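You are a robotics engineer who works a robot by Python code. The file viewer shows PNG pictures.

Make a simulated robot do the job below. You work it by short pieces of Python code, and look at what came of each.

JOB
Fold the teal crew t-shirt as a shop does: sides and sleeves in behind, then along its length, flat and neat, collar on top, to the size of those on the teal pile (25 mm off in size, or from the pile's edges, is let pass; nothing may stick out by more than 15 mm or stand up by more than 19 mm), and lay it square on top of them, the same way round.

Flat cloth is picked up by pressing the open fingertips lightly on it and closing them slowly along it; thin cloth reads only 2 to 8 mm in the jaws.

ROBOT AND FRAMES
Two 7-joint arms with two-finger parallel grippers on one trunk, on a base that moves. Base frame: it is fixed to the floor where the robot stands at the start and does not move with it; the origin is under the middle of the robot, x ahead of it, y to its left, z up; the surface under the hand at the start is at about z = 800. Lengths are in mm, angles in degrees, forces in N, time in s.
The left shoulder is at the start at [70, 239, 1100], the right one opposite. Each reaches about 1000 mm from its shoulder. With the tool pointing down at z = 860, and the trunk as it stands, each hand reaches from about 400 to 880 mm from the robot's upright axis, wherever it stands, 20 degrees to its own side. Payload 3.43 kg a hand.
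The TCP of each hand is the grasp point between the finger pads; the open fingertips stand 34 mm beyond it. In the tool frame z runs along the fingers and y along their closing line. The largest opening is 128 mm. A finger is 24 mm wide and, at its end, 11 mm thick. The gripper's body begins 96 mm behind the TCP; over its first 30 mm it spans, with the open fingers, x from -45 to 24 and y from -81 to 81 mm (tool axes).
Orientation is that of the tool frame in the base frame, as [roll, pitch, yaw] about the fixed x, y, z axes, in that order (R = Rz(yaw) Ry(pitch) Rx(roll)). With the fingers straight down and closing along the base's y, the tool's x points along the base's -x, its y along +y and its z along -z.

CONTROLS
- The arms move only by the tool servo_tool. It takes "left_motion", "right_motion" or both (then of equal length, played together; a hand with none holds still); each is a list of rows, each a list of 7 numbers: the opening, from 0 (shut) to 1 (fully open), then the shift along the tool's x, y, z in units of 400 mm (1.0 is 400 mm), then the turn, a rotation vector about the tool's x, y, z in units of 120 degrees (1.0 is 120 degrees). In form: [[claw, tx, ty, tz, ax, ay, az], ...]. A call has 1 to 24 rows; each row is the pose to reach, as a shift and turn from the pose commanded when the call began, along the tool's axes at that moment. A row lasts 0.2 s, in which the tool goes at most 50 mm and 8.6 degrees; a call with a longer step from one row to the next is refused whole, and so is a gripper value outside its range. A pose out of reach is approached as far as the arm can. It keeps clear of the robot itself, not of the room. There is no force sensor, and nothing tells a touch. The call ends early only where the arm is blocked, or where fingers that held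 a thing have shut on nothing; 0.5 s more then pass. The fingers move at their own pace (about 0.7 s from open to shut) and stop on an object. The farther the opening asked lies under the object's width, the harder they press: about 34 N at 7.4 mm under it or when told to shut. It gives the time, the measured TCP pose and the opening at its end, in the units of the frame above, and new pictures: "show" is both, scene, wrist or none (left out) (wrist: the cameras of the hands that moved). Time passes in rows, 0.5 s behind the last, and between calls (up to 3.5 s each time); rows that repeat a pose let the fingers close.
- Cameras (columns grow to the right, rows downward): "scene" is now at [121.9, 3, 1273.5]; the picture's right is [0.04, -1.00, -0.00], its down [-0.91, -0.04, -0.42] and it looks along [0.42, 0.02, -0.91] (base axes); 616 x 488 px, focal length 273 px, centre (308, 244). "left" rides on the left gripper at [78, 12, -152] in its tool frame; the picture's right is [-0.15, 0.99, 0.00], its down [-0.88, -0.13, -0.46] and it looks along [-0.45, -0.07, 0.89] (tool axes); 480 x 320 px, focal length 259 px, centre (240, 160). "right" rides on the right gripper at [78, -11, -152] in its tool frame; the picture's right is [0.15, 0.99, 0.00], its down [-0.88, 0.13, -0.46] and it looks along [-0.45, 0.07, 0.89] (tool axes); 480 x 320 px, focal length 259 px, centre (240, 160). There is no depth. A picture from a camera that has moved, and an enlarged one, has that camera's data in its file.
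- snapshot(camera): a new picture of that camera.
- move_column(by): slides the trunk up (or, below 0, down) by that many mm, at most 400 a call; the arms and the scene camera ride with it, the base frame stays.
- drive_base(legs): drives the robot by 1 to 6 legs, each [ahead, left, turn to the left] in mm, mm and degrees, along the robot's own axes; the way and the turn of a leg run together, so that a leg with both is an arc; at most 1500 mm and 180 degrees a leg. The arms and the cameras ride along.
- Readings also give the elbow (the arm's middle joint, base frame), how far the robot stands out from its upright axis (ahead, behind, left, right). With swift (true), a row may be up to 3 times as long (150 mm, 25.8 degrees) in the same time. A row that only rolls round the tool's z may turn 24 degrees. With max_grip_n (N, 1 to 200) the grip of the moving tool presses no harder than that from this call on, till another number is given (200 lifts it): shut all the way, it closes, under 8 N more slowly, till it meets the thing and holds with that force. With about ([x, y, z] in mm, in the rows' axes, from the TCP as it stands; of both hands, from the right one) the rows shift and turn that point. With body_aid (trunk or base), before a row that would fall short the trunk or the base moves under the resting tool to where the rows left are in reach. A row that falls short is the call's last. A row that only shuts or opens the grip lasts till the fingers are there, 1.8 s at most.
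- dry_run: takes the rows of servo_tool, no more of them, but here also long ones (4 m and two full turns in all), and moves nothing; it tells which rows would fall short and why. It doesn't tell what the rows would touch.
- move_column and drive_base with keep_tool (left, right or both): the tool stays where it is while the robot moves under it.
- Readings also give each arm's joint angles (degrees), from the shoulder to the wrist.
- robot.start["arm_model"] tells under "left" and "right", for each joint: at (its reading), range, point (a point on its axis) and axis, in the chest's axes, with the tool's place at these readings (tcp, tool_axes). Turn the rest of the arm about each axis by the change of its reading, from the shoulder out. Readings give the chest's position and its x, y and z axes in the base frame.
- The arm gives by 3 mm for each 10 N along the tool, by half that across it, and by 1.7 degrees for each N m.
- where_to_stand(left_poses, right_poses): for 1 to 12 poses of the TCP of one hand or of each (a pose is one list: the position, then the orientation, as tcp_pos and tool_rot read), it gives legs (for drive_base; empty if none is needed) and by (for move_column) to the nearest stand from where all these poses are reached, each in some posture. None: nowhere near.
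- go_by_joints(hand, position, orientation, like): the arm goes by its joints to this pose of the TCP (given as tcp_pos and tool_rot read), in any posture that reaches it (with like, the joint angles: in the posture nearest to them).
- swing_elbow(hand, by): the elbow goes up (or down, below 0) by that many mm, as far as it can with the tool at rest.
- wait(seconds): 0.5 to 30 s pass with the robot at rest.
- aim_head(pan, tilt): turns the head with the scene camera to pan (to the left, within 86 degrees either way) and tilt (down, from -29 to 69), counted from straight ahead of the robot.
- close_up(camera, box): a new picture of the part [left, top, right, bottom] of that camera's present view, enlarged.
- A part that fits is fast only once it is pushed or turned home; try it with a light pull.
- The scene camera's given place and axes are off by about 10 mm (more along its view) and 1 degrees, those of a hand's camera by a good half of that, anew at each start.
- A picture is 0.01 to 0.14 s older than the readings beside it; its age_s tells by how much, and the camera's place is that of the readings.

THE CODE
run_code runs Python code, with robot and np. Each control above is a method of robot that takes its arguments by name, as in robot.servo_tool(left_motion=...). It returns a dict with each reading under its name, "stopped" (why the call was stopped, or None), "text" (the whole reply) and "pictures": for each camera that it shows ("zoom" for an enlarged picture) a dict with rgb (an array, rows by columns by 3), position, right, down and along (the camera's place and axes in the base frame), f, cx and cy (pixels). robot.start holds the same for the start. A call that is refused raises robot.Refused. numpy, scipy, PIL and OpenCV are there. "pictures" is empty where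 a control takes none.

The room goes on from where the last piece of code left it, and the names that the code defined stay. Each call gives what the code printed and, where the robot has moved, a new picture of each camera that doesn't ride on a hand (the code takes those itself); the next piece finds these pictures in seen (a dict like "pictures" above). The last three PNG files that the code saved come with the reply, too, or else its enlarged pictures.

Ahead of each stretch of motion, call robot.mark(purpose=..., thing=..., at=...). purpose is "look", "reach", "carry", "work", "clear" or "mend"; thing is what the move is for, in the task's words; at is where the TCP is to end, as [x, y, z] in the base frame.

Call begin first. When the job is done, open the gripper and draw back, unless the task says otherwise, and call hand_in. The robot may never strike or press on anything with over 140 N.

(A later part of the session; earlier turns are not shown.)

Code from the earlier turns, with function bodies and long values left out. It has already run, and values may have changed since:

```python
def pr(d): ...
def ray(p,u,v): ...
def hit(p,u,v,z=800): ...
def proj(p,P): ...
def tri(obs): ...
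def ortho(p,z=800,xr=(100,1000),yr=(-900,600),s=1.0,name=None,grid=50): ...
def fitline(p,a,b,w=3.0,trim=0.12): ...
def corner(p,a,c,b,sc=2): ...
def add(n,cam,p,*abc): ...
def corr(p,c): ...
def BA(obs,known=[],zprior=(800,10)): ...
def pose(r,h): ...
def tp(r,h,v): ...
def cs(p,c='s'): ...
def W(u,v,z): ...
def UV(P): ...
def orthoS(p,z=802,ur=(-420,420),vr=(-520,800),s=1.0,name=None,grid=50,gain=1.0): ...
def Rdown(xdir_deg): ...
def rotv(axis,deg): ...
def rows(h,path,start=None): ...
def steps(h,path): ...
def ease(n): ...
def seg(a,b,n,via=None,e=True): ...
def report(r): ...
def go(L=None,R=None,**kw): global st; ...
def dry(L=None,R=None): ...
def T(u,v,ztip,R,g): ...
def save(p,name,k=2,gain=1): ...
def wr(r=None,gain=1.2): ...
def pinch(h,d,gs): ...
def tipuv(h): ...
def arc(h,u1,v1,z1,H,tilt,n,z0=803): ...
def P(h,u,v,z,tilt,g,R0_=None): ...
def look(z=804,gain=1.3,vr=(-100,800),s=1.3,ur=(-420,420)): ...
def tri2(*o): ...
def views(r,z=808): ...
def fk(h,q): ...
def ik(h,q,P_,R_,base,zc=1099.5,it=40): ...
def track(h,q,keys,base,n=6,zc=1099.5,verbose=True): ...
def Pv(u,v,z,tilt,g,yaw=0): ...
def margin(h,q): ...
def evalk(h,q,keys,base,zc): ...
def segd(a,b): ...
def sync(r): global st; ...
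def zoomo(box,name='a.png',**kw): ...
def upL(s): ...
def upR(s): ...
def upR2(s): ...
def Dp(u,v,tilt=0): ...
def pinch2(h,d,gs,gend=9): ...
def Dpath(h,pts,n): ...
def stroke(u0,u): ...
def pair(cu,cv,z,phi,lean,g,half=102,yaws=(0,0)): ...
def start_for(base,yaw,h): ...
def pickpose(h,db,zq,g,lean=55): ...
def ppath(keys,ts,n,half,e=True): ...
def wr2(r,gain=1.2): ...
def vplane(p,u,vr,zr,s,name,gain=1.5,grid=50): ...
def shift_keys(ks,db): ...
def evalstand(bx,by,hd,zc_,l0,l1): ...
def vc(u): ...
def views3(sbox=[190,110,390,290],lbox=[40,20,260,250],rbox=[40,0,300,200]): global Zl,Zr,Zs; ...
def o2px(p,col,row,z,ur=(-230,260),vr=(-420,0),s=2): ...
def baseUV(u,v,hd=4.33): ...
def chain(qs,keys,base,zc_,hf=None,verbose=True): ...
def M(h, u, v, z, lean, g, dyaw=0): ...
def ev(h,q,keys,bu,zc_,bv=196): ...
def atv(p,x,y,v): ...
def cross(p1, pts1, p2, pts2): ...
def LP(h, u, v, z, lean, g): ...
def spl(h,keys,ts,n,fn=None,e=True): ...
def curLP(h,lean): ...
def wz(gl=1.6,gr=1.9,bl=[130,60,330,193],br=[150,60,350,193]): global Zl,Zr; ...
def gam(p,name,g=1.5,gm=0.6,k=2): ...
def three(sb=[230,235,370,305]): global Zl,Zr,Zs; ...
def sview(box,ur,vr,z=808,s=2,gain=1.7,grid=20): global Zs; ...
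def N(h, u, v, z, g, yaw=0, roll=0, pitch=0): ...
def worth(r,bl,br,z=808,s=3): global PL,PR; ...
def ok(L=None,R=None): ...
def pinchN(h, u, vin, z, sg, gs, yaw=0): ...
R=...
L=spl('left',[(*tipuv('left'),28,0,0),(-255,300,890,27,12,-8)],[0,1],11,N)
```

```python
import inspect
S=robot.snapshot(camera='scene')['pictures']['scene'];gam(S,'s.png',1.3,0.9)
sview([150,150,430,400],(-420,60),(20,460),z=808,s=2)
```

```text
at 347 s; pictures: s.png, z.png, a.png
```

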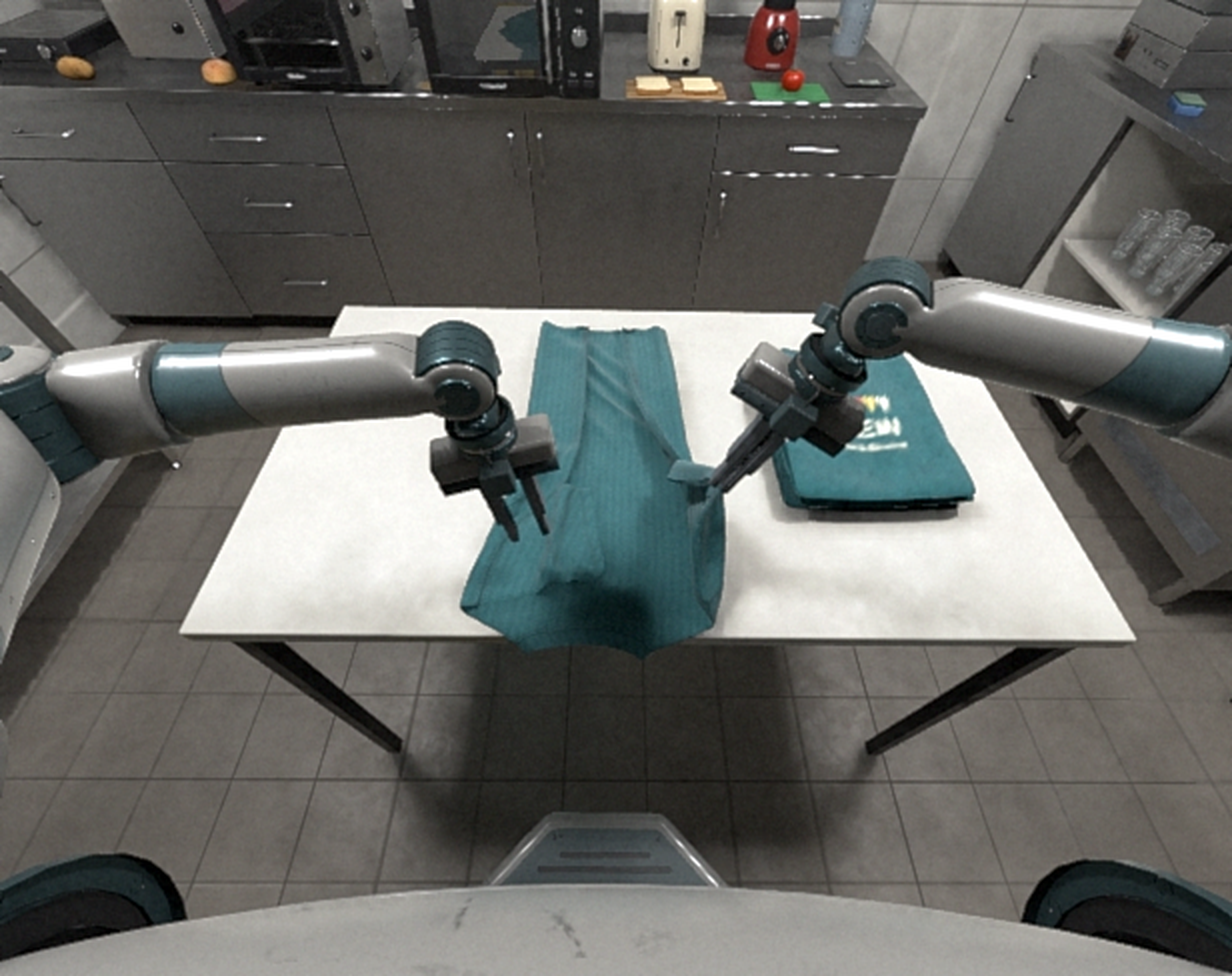

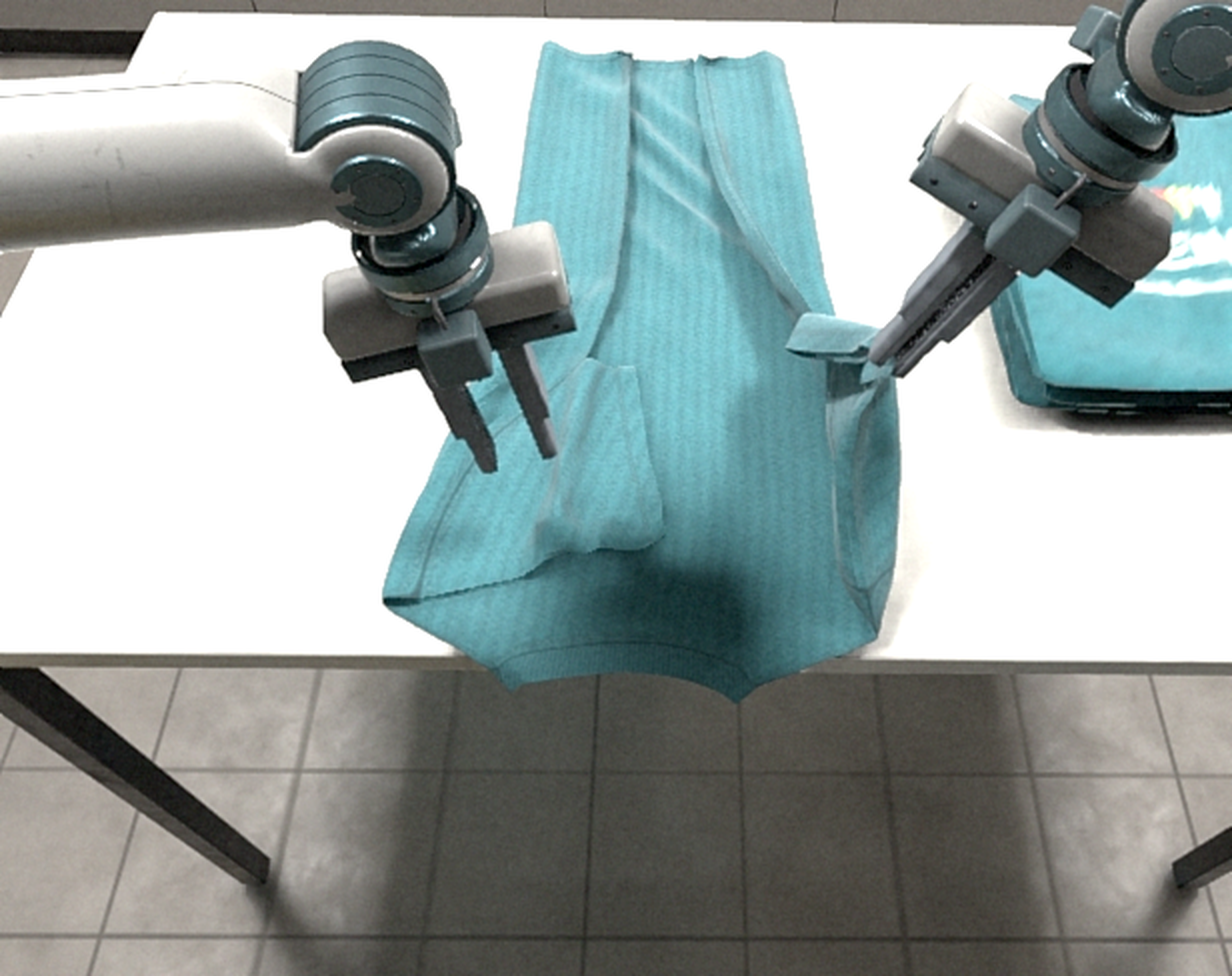

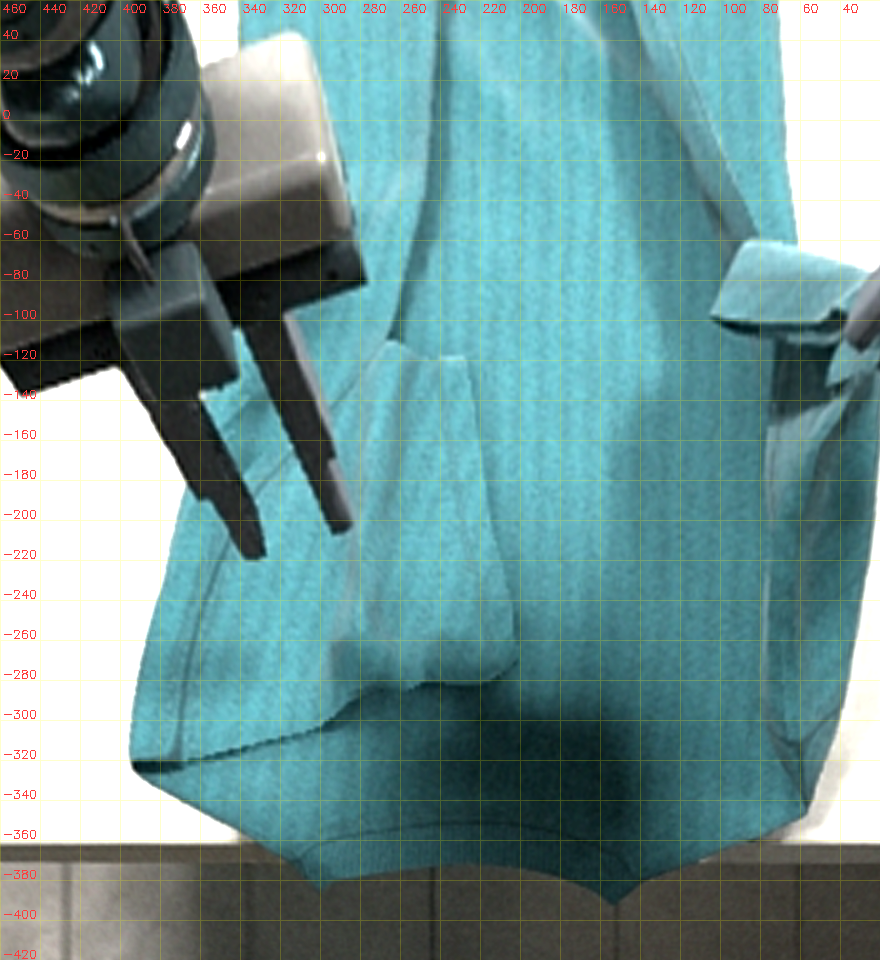

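```python
PL=robot.snapshot(camera='left')['pictures']['left'];gam(PL,'l.png',1.3,0.9,2)
PR=robot.snapshot(camera='right')['pictures']['right'];gam(PR,'r.png',1.3,0.9,2)
orthoS(cs(PL,'l'),z=806,ur=(-380,-80),vr=(130,420),s=3,grid=20,gain=1.3,name='b.png')
```

```text
at 348 s; pictures: l.png, r.png, b.png
```

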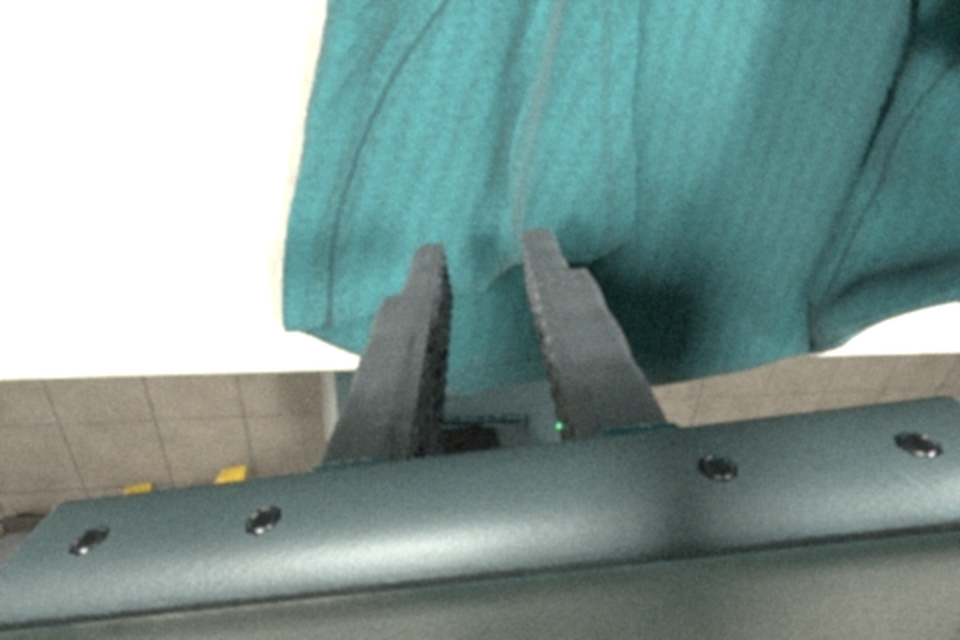

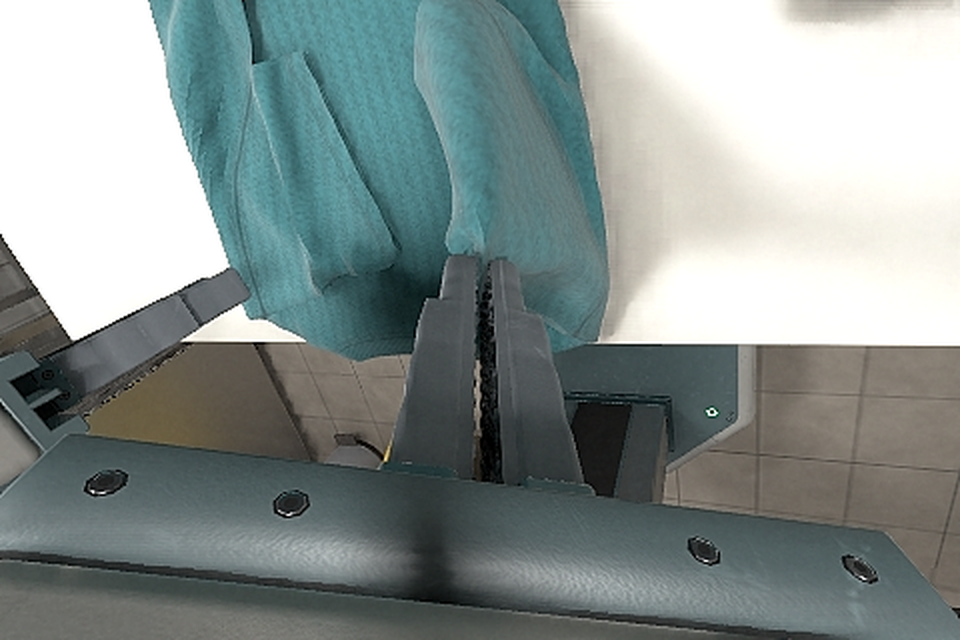

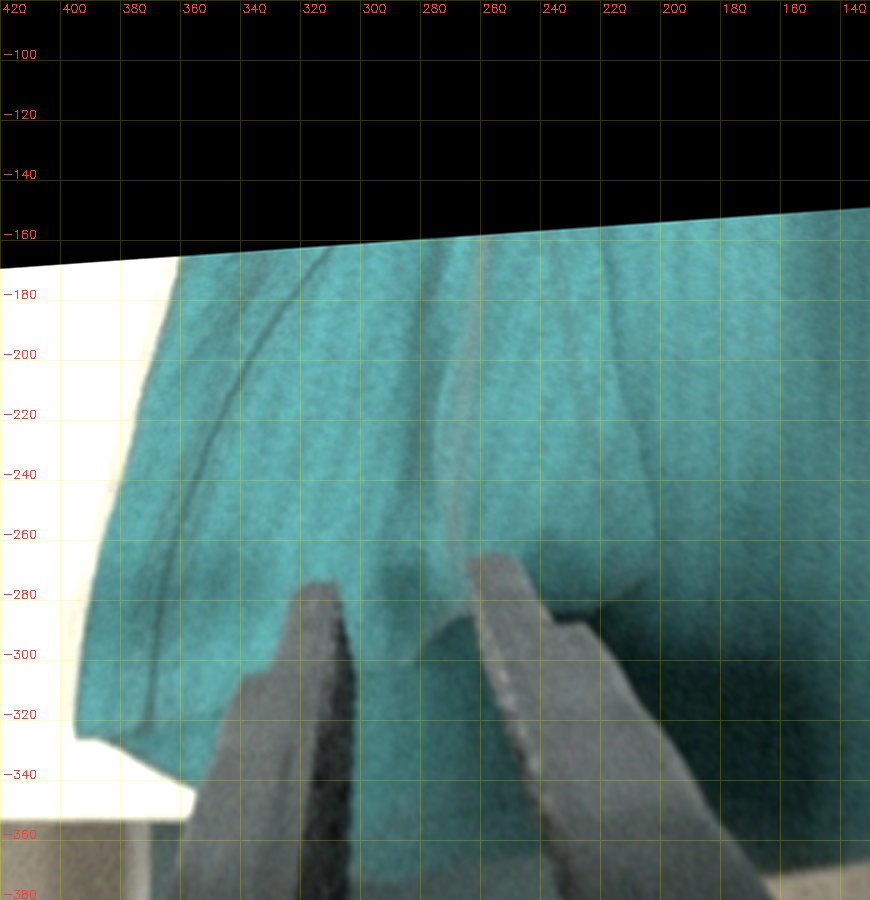

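```python
robot.mark(purpose='reach',thing='left sleeve of the teal crew t-shirt',at=list(N('left',-253,229,806.5,26,yaw=9)[0]))
keys=[(-255,300,890,27,12,-8),(-254,250,860,27,10,-3),(-253,230,826,26,9,0),(-253,229,806.5,26,9,0)]
L=spl('left',keys,[0,1,1.8,2.6],7,fn=N)
L+=[N('left',-253,229,806.5,g,9) for g in (21,16,11,6,0,0,0)]
if ok(L):
    r=go(L,show='wrist',max_grip_n=12)
    gam(r['pictures']['left'],'l.png',1.3,0.9,2)
    sview([200,230,400,340],(-400,-60),(40,420),z=808,s=2.5)
```

```text
[(np.float64(28.2), np.float64(2.5))]
every row is in reach
left tip uvz [-252.2  228.2] 806.1 err [ 1.  -0.9 -0.4] ang 0.3 grip 4.1 J [68.9, 20.6, -95.3, 102.5, 67.8, -82.4, -86.5]
right tip uvz [-227.3   60.6] 961.7 err [ 0.9 -1.3 -0.3] ang 0.2 grip 4.1 J [77.7, 47.2, -85.1, 114.2, 89.7, -69.5, -93.1]
t 352.1 stopped None base [-266.8, -198.1, 4.3] chest [-256.7, -198.3, 1286.6]
at 352 s; pictures: scene, l.png, z.png, a.png
```

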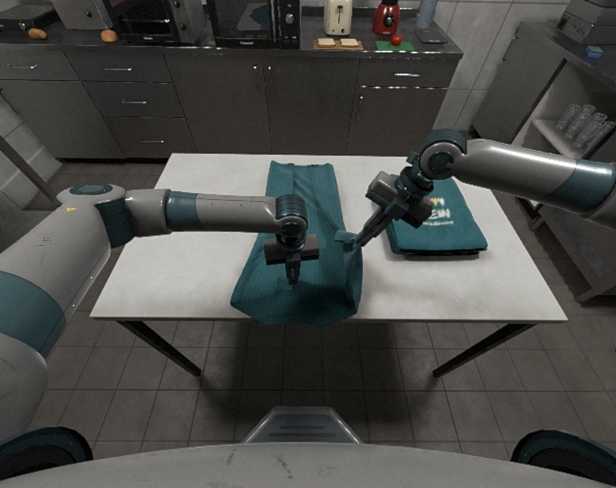

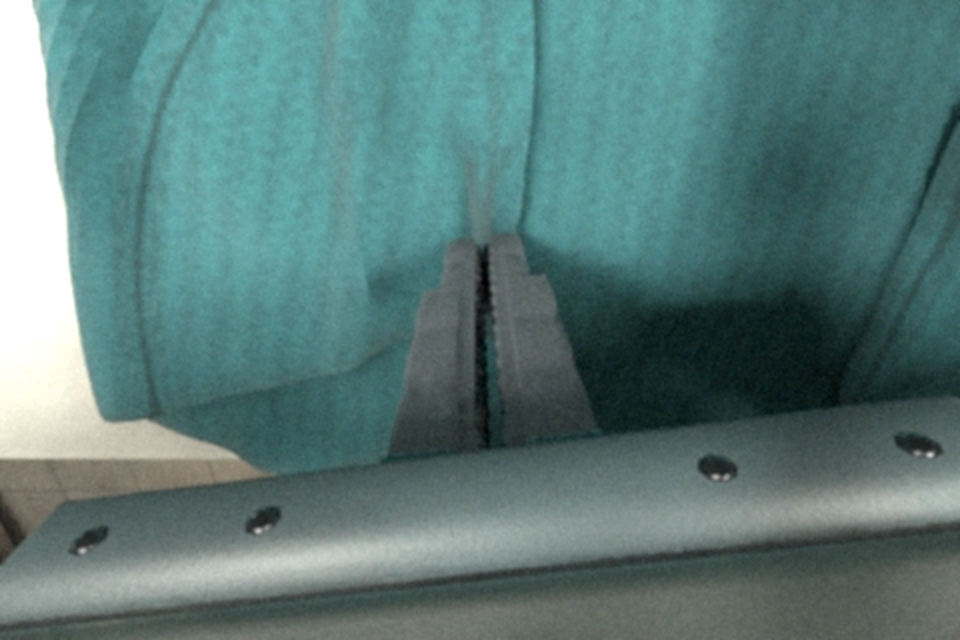

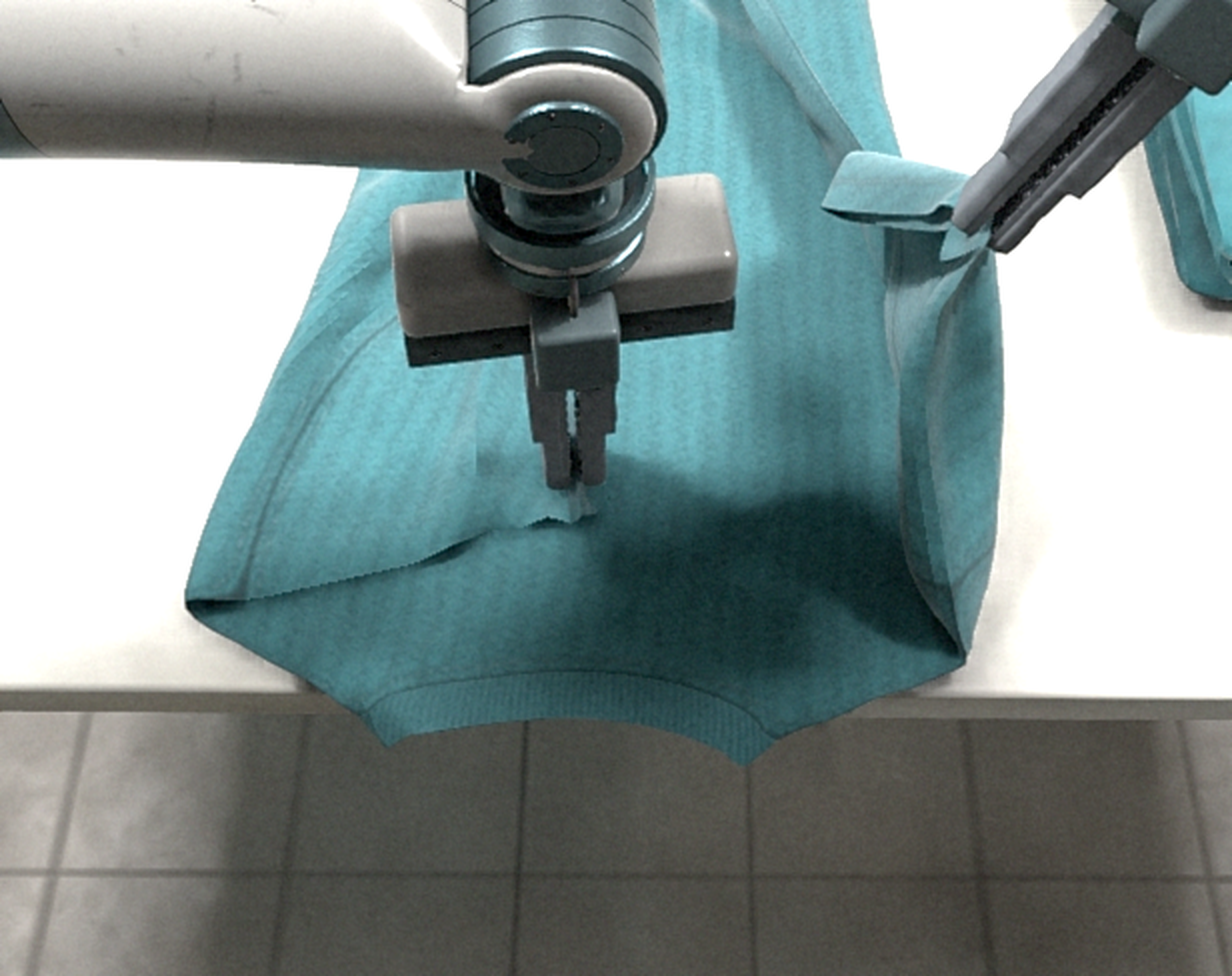

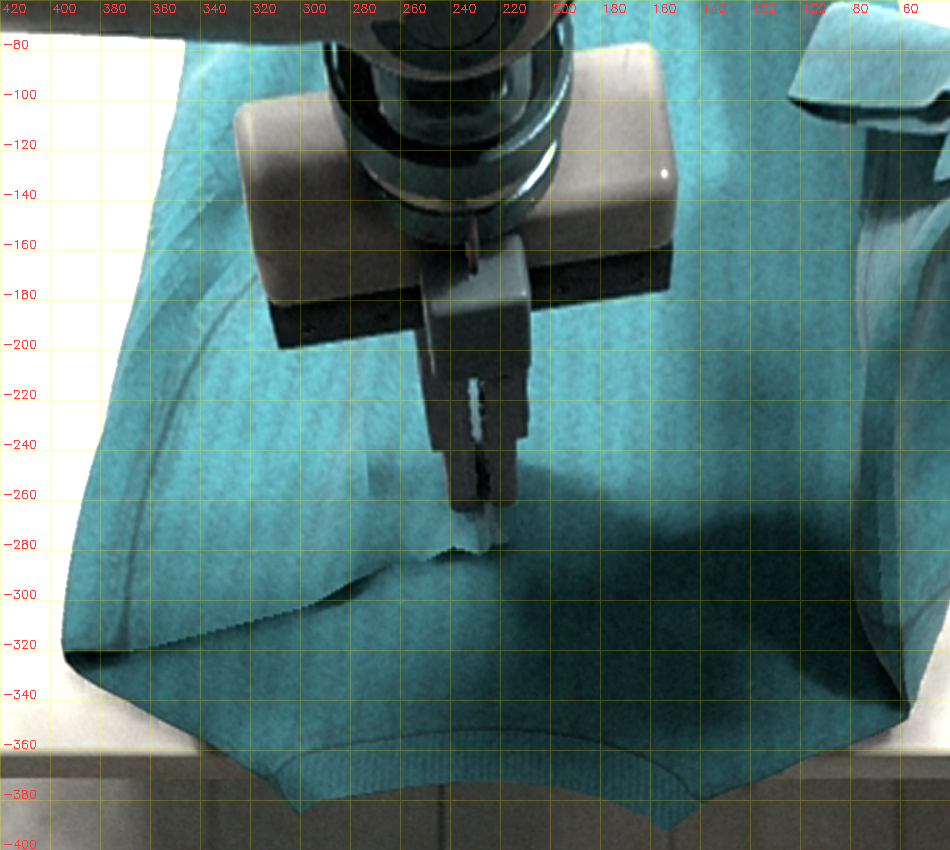

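```python
robot.mark(purpose='work',thing='left sleeve of the teal crew t-shirt',at=list(N('left',-222,162,826,0,yaw=23,roll=-20)[0]))
keys=[(-253,229,806.5,0,9,0),(-250,223,836,0,10,-4),(-239,198,858,0,15,-11),(-227,172,845,0,21,-18),(-222,162,826,0,23,-20)]
L=spl('left',keys,[0,1,2.1,3.1,3.9],11,fn=N)
if ok(L):
    r=go(L,show='wrist')
    gam(r['pictures']['left'],'l.png',1.3,0.9,2)
    sview([200,200,400,340],(-400,0),(40,420),z=808,s=2.3)
```

```text
[(np.float64(15.6), np.float64(4.9))]
every row is in reach
left tip uvz [-221.1  161.2] 825.6 err [ 0.9 -0.7 -0.4] ang 0.2 grip 4.1 J [64.0, 23.1, -86.2, 99.5, 70.1, -67.9, -82.0]
right tip uvz [-226.9   60.9] 961.6 err [ 1.2 -1.  -0.4] ang 0.2 grip 4.1 J [77.7, 47.1, -85.1, 114.2, 89.7, -69.5, -93.1]
t 355.0 stopped None base [-266.8, -198.1, 4.3] chest [-256.4, -198.1, 1286.6]
at 355 s; pictures: scene, l.png, z.png, a.png
```

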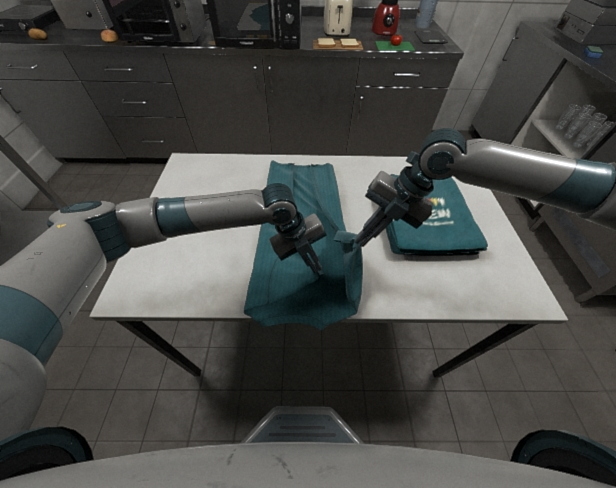

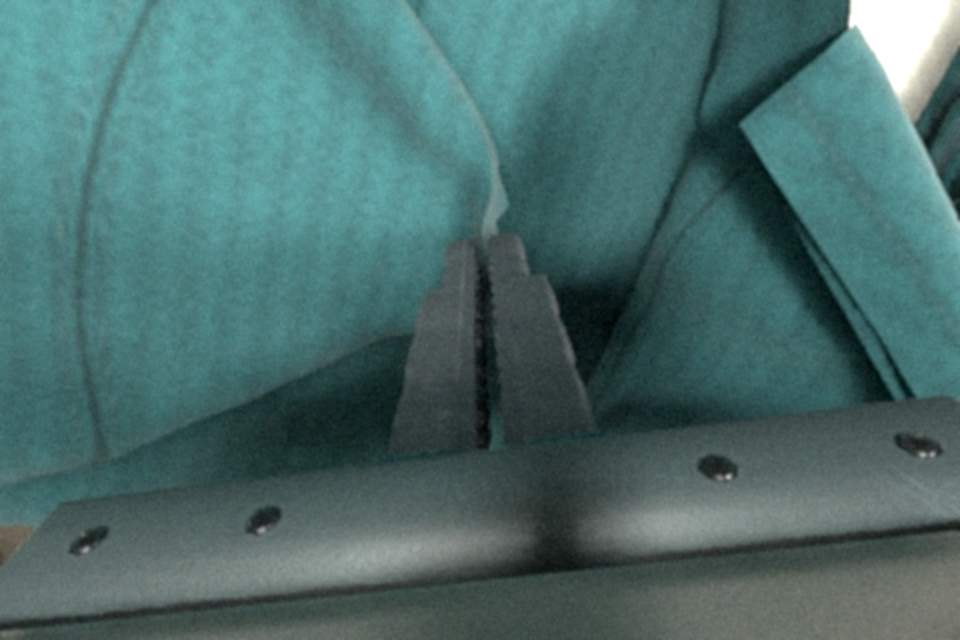

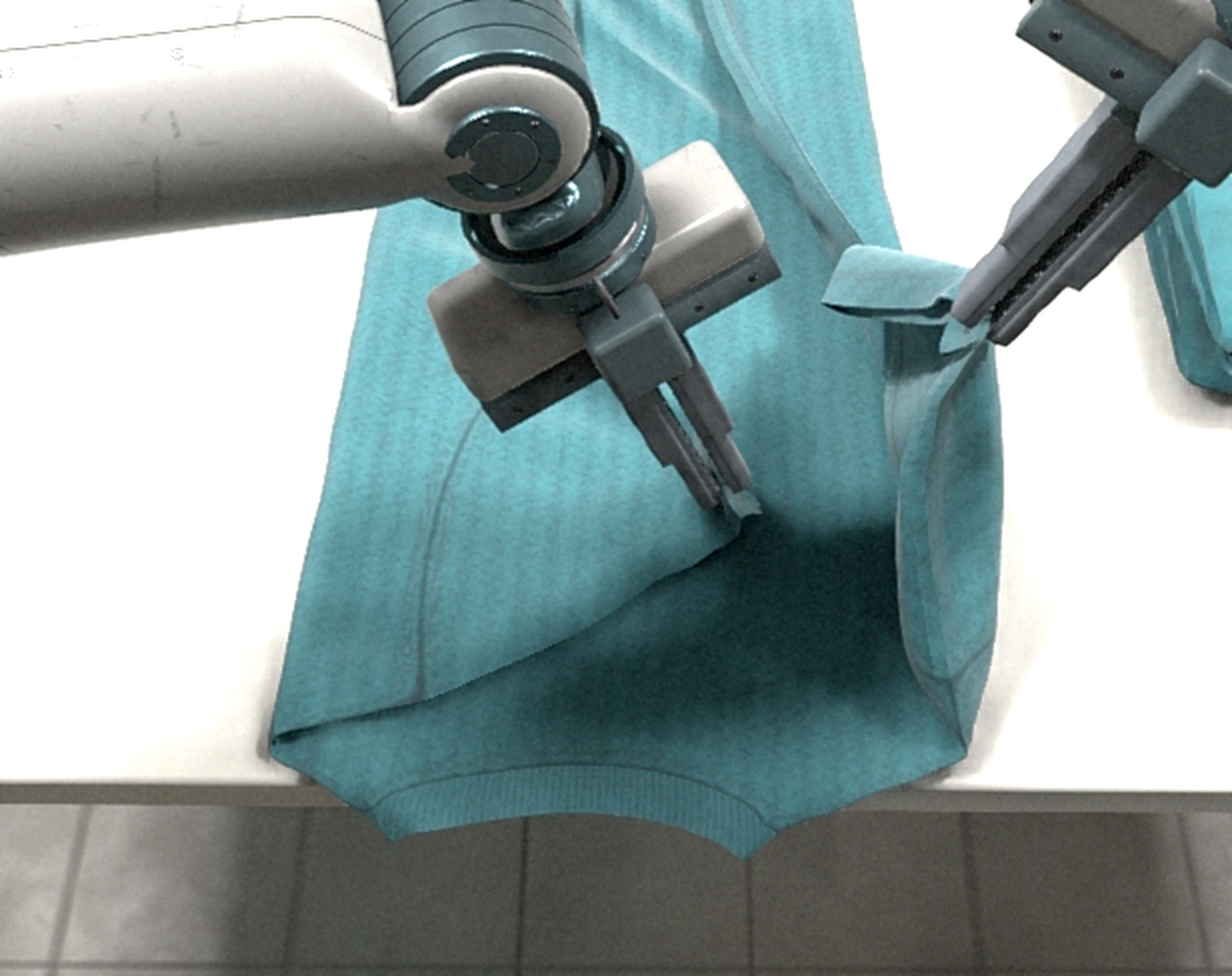

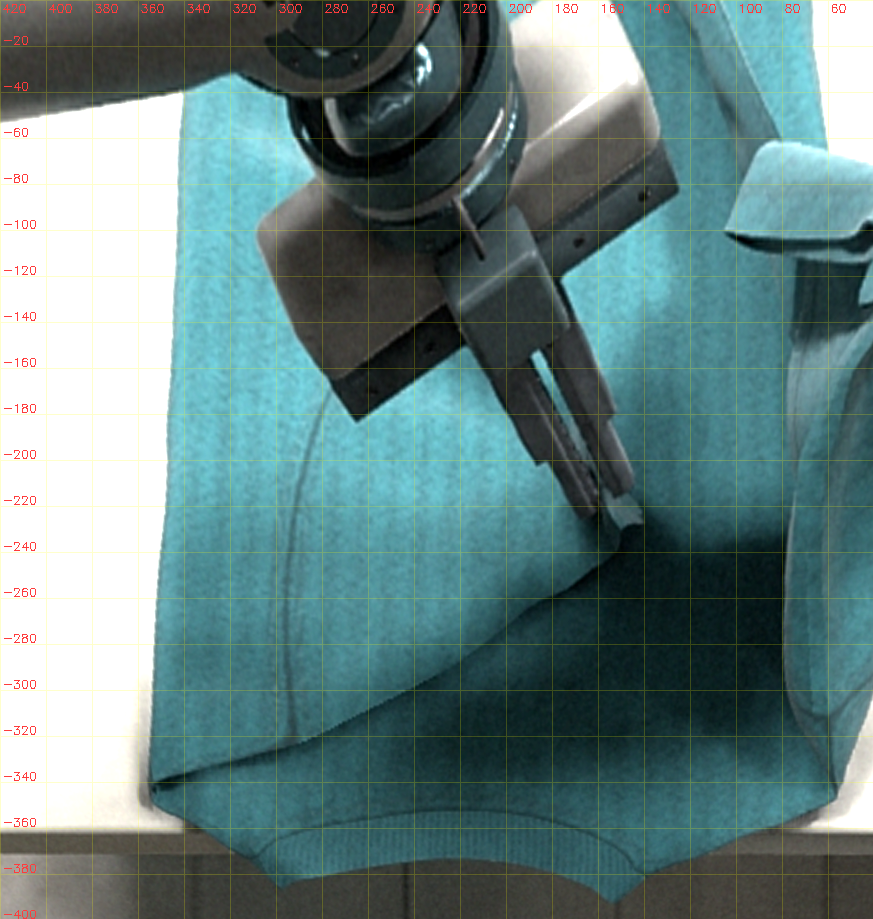

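```python
robot.mark(purpose='clear',thing='left sleeve of the teal crew t-shirt',at=list(N('left',-215,400,930,30,yaw=20,roll=-10)[0]))
L=[N('left',-221,160,820,0,23,-20),N('left',-220,158,816,0,23,-20),N('left',-220,157,816,12,23,-20),N('left',-220,156,817,22,23,-20),N('left',-220,156,818,24,23,-20)]
keys=[(-220,156,818,24,23,-20),(-220,165,850,26,23,-20),(-218,250,905,28,22,-15),(-215,400,930,30,20,-10)]
L+=spl('left',keys,[0,1,2.3,4],11,fn=N)
if ok(L):
    r=go(L,show='wrist')
    gam(robot.snapshot(camera='right')['pictures']['right'],'r.png',1.3,0.9,2)
    sview([200,150,400,340],(-400,320),(20,420),z=808,s=1.5)
```

```text
[(np.float64(43.7), np.float64(2.4))]
every row is in reach
left tip uvz [-214.   399.2] 929.4 err [ 1.1 -0.6 -0.6] ang 0.2 grip 28.1 J [74.3, 48.0, -82.8, 111.4, 83.0, -80.4, -97.2]
right tip uvz [-227.    61.6] 961.6 err [ 1.1 -0.2 -0.4] ang 0.2 grip 4.1 J [77.6, 47.1, -85.1, 114.1, 89.7, -69.5, -93.2]
t 358.8 stopped None base [-266.8, -198.1, 4.3] chest [-256.9, -197.0, 1286.7]
at 359 s; pictures: scene, r.png, z.png, a.png
```

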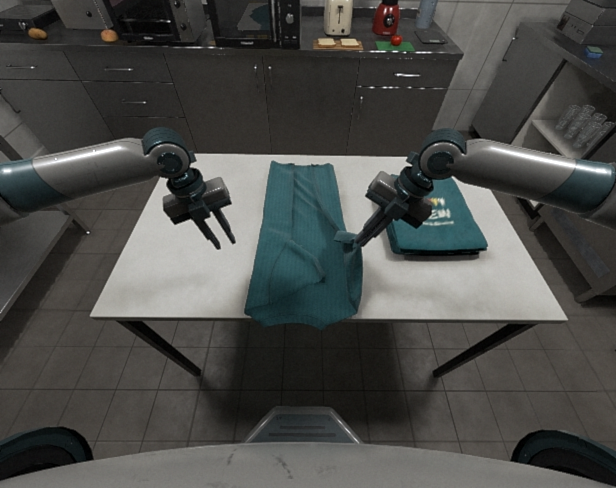

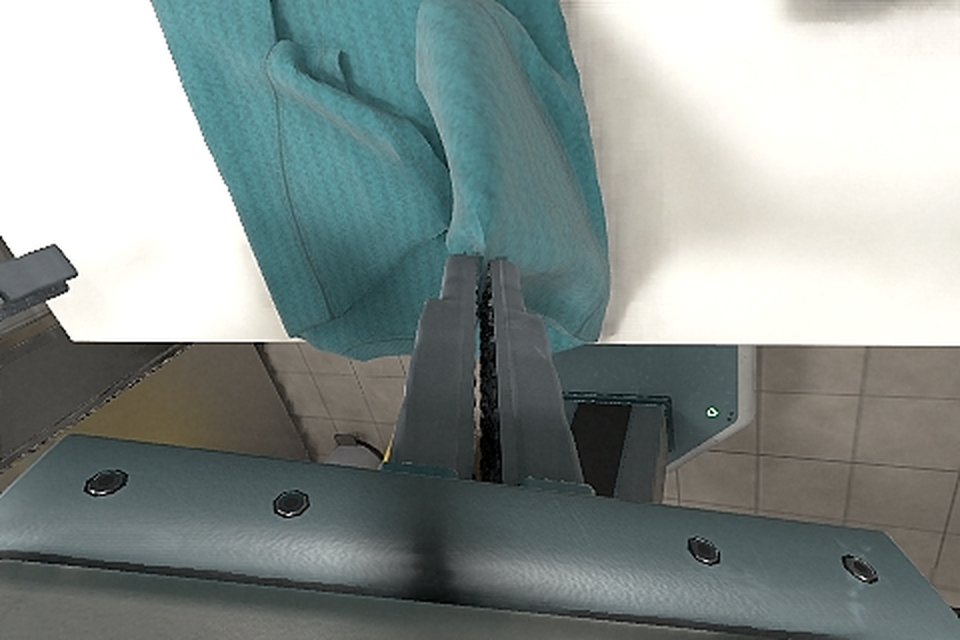

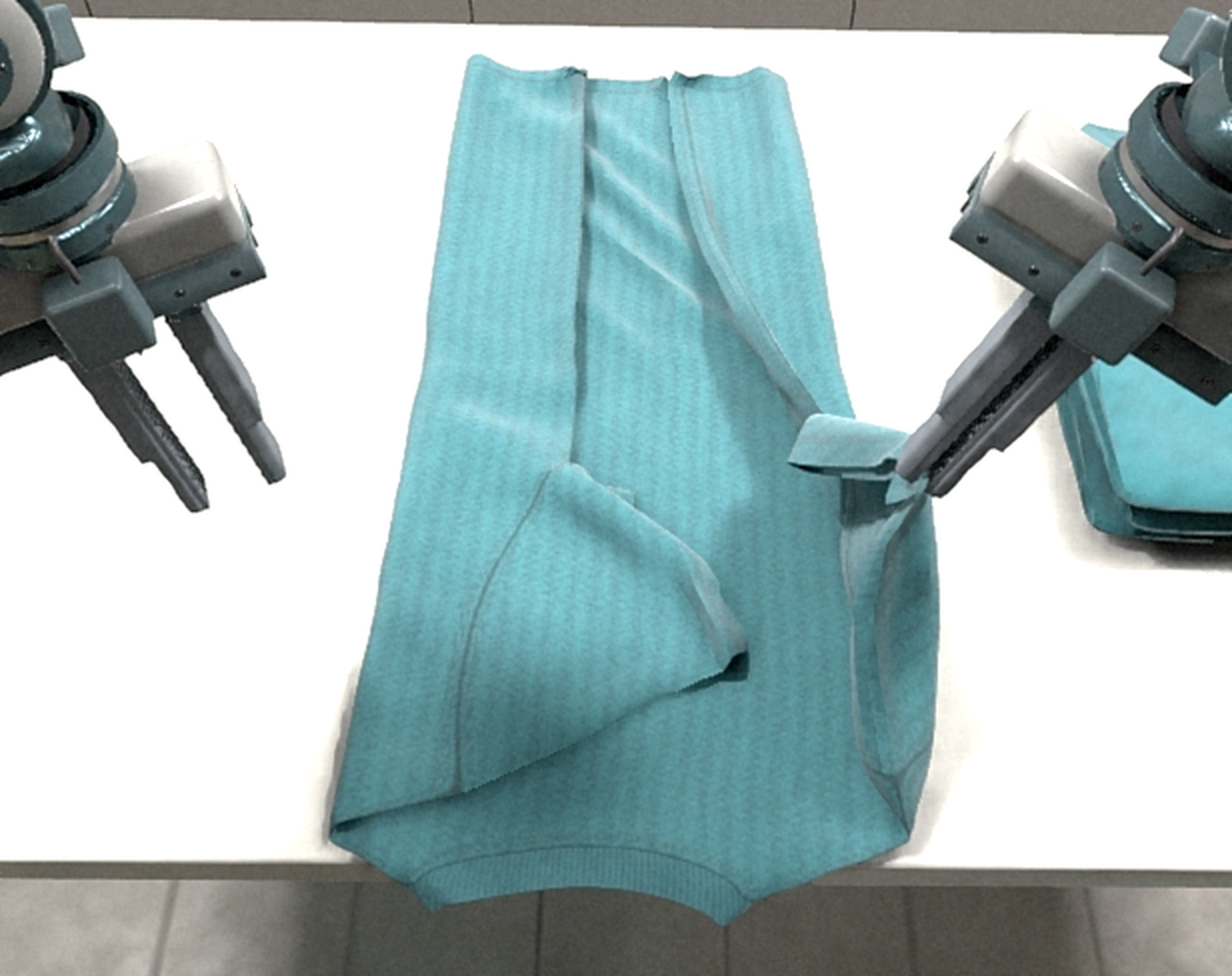

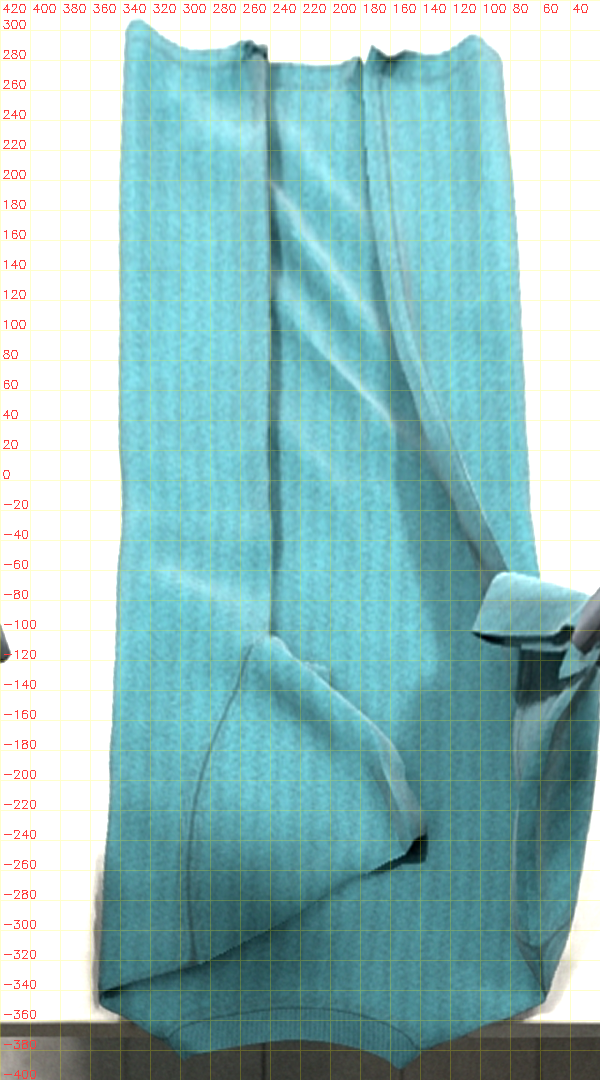

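```python
z=robot.close_up(camera='scene',box=[255,225,355,305])['pictures']['zoom'];gam(z,'z.png',2.0,0.8);Zs=cs(z)
b=robot.close_up(camera='right',box=[100,0,260,140])['pictures']['zoom'];gam(b,'b.png',1.5,0.8);Zr=cs(b,'r')
a=robot.snapshot(camera='left')['pictures']['left'];gam(a,'a.png',1.5,0.8);Zl=cs(a,'l')
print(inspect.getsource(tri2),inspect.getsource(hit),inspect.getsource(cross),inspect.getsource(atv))
```

```text
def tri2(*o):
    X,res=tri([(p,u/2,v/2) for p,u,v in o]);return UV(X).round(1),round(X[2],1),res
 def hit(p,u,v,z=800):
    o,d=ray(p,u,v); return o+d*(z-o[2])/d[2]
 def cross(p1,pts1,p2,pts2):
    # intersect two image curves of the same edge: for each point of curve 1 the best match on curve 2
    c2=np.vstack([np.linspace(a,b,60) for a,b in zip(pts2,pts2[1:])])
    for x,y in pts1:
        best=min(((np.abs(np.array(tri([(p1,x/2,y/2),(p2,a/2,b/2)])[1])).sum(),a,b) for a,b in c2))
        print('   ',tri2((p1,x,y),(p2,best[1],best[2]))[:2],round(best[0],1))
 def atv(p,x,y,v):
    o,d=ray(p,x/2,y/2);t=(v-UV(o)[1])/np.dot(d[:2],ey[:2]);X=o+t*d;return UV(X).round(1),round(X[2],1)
at 359 s; pictures: z.png, b.png, a.png
```

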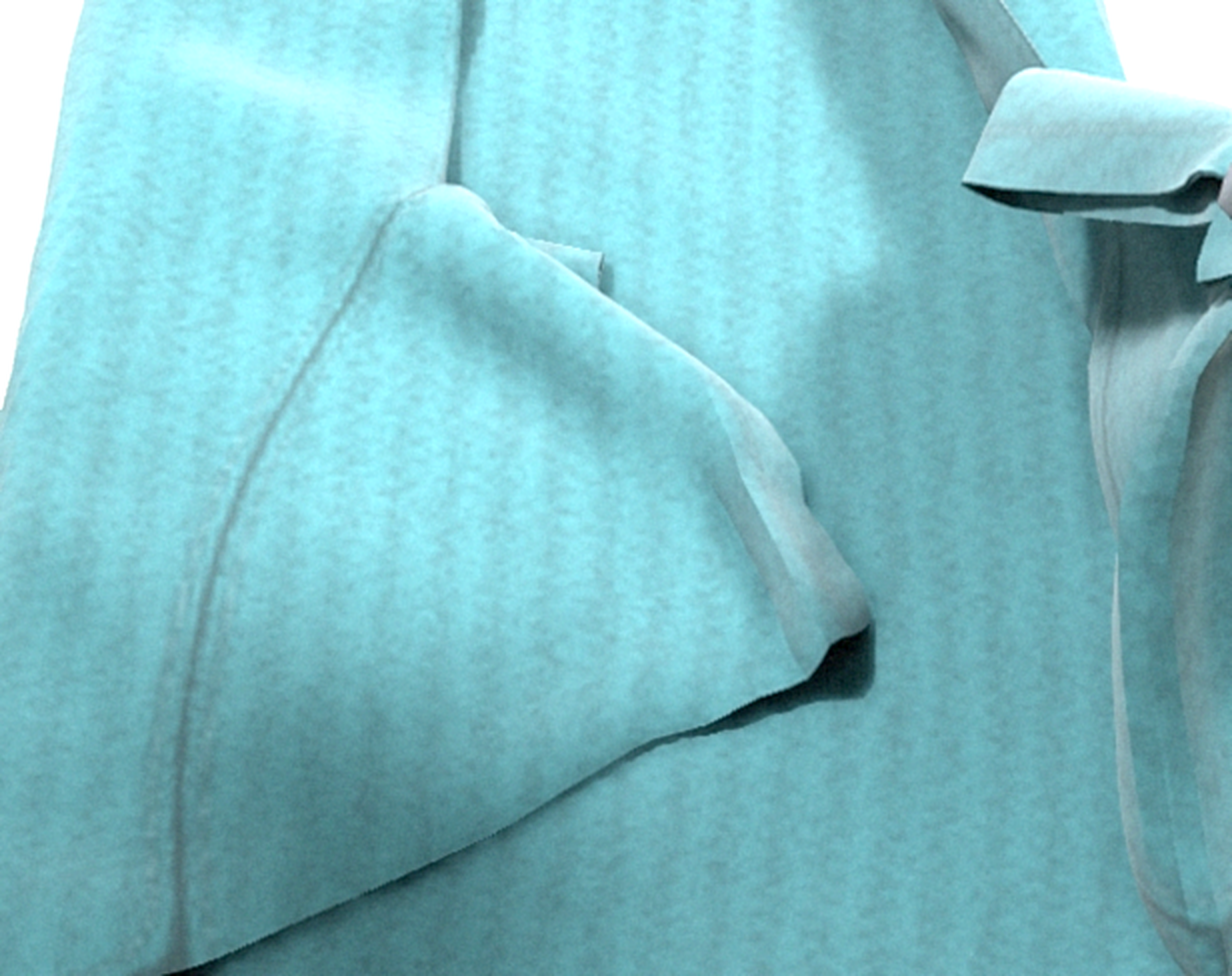

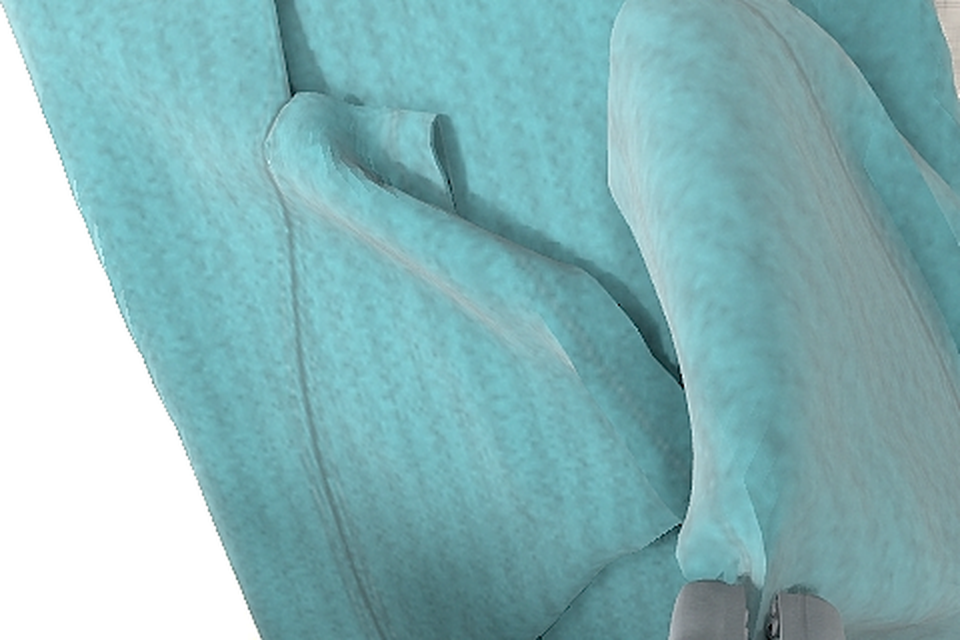

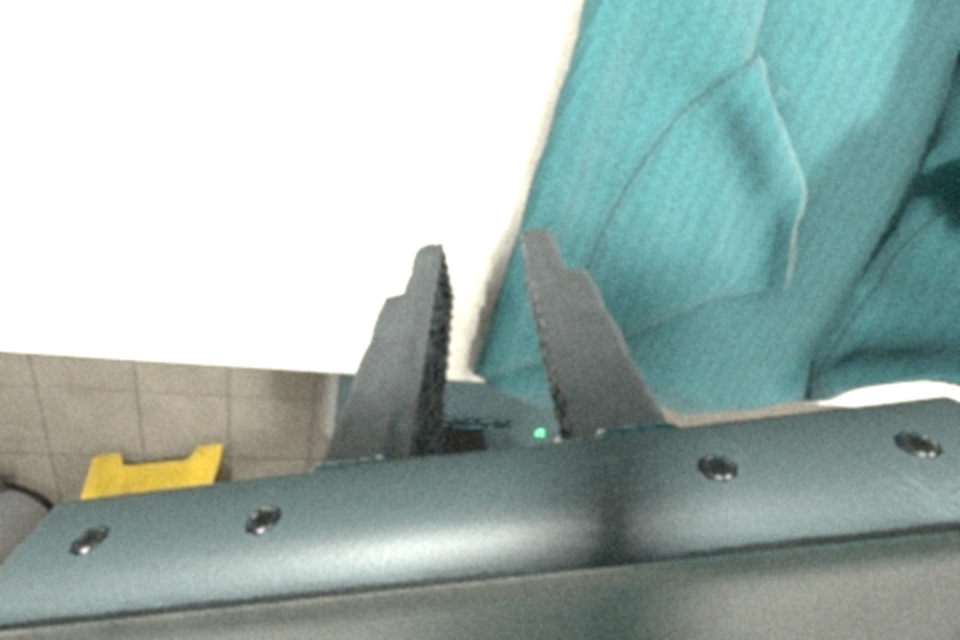

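```python
print('corner',tri2((Zs,603,252),(Zr,437,115)))
print('armpit',tri2((Zs,445,185),(Zr,295,95)))
print('seam top',tri2((Zs,400,202),(Zr,266,148)))
print('cuff emerges',tri2((Zs,800,470),(Zr,585,270)))
print('crease',tri2((Zs,706,375),(Zr,530,305)))
print('kink',tri2((Zs,806,678),(Zr,678,522)))
for q in [(437,115),(457,215),(400,192),(350,165),(345,105),(295,95),(585,270),(680,385)]:
    print(q,[UV(hit(Zr,q[0]/2,q[1]/2,z)).round(0) for z in (808,818,828)])
for q in [(603,252),(875,690),(868,625),(800,470),(700,365),(600,290),(480,200)]:
    print(q,[UV(hit(Zs,q[0]/2,q[1]/2,z)).round(0) for z in (808,818,828)])
orthoS(Zr,z=808,ur=(-260,-70),vr=(120,300),s=5,grid=10,gain=1.5,name='a.png')
```

```text
corner (array([-126. ,  198.8]), np.float64(808.6), [array([0.6, 0.8]), array([-0.9, -0.4])])
armpit (array([-111.1,  239.4]), np.float64(816.2), [array([0.8, 1.3]), array([-1.4, -0.7])])
seam top (array([-122.4,  250.2]), np.float64(823.6), [array([0.7, 1.1]), array([-1.2, -0.6])])
cuff emerges (array([-181.1,  156.9]), np.float64(806.3), [array([-14.1, -15. ]), array([16.2,  7.9])])
crease (array([-178.7,  173.4]), np.float64(829.6), [array([1. , 1.1]), array([-1.2, -0.5])])
kink (array([-252. ,  151.8]), np.float64(814.8), [array([-2. , -1.6]), array([1.8, 0.7])])
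(437, 115) [array([-126.,  199.]), array([-127.,  192.]), array([-128.,  185.])]
(457, 215) [array([-153.,  203.]), array([-152.,  196.]), array([-152.,  188.])]
(400, 192) [array([-143.,  220.]), array([-143.,  212.]), array([-143.,  205.])]
(350, 165) [array([-132.,  235.]), array([-133.,  227.]), array([-133.,  218.])]
(345, 105) [array([-117.,  229.]), array([-118.,  221.]), array([-119.,  213.])]
(295, 95) [array([-111.,  246.]), array([-112.,  237.]), array([-113.,  229.])]
(585, 270) [array([-175.,  165.]), array([-174.,  159.]), array([-173.,  153.])]
(680, 385) [array([-212.,  144.]), array([-210.,  139.]), array([-208.,  133.])]
(603, 252) [array([-125.,  199.]), array([-133.,  199.]), array([-140.,  199.])]
(875, 690) [array([-252.,  134.]), array([-258.,  135.]), array([-263.,  136.])]
(868, 625) [array([-234.,  135.]), array([-240.,  136.]), array([-246.,  137.])]
(800, 470) [array([-191.,  150.]), array([-198.,  151.]), array([-204.,  152.])]
(700, 365) [array([-160.,  175.]), array([-167.,  175.]), array([-174.,  175.])]
(600, 290) [array([-137.,  200.]), array([-144.,  200.]), array([-152.,  200.])]
(480, 200) [array([-109.,  231.]), array([-116.,  231.]), array([-124.,  230.])]
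at 359 s; pictures: a.png
```

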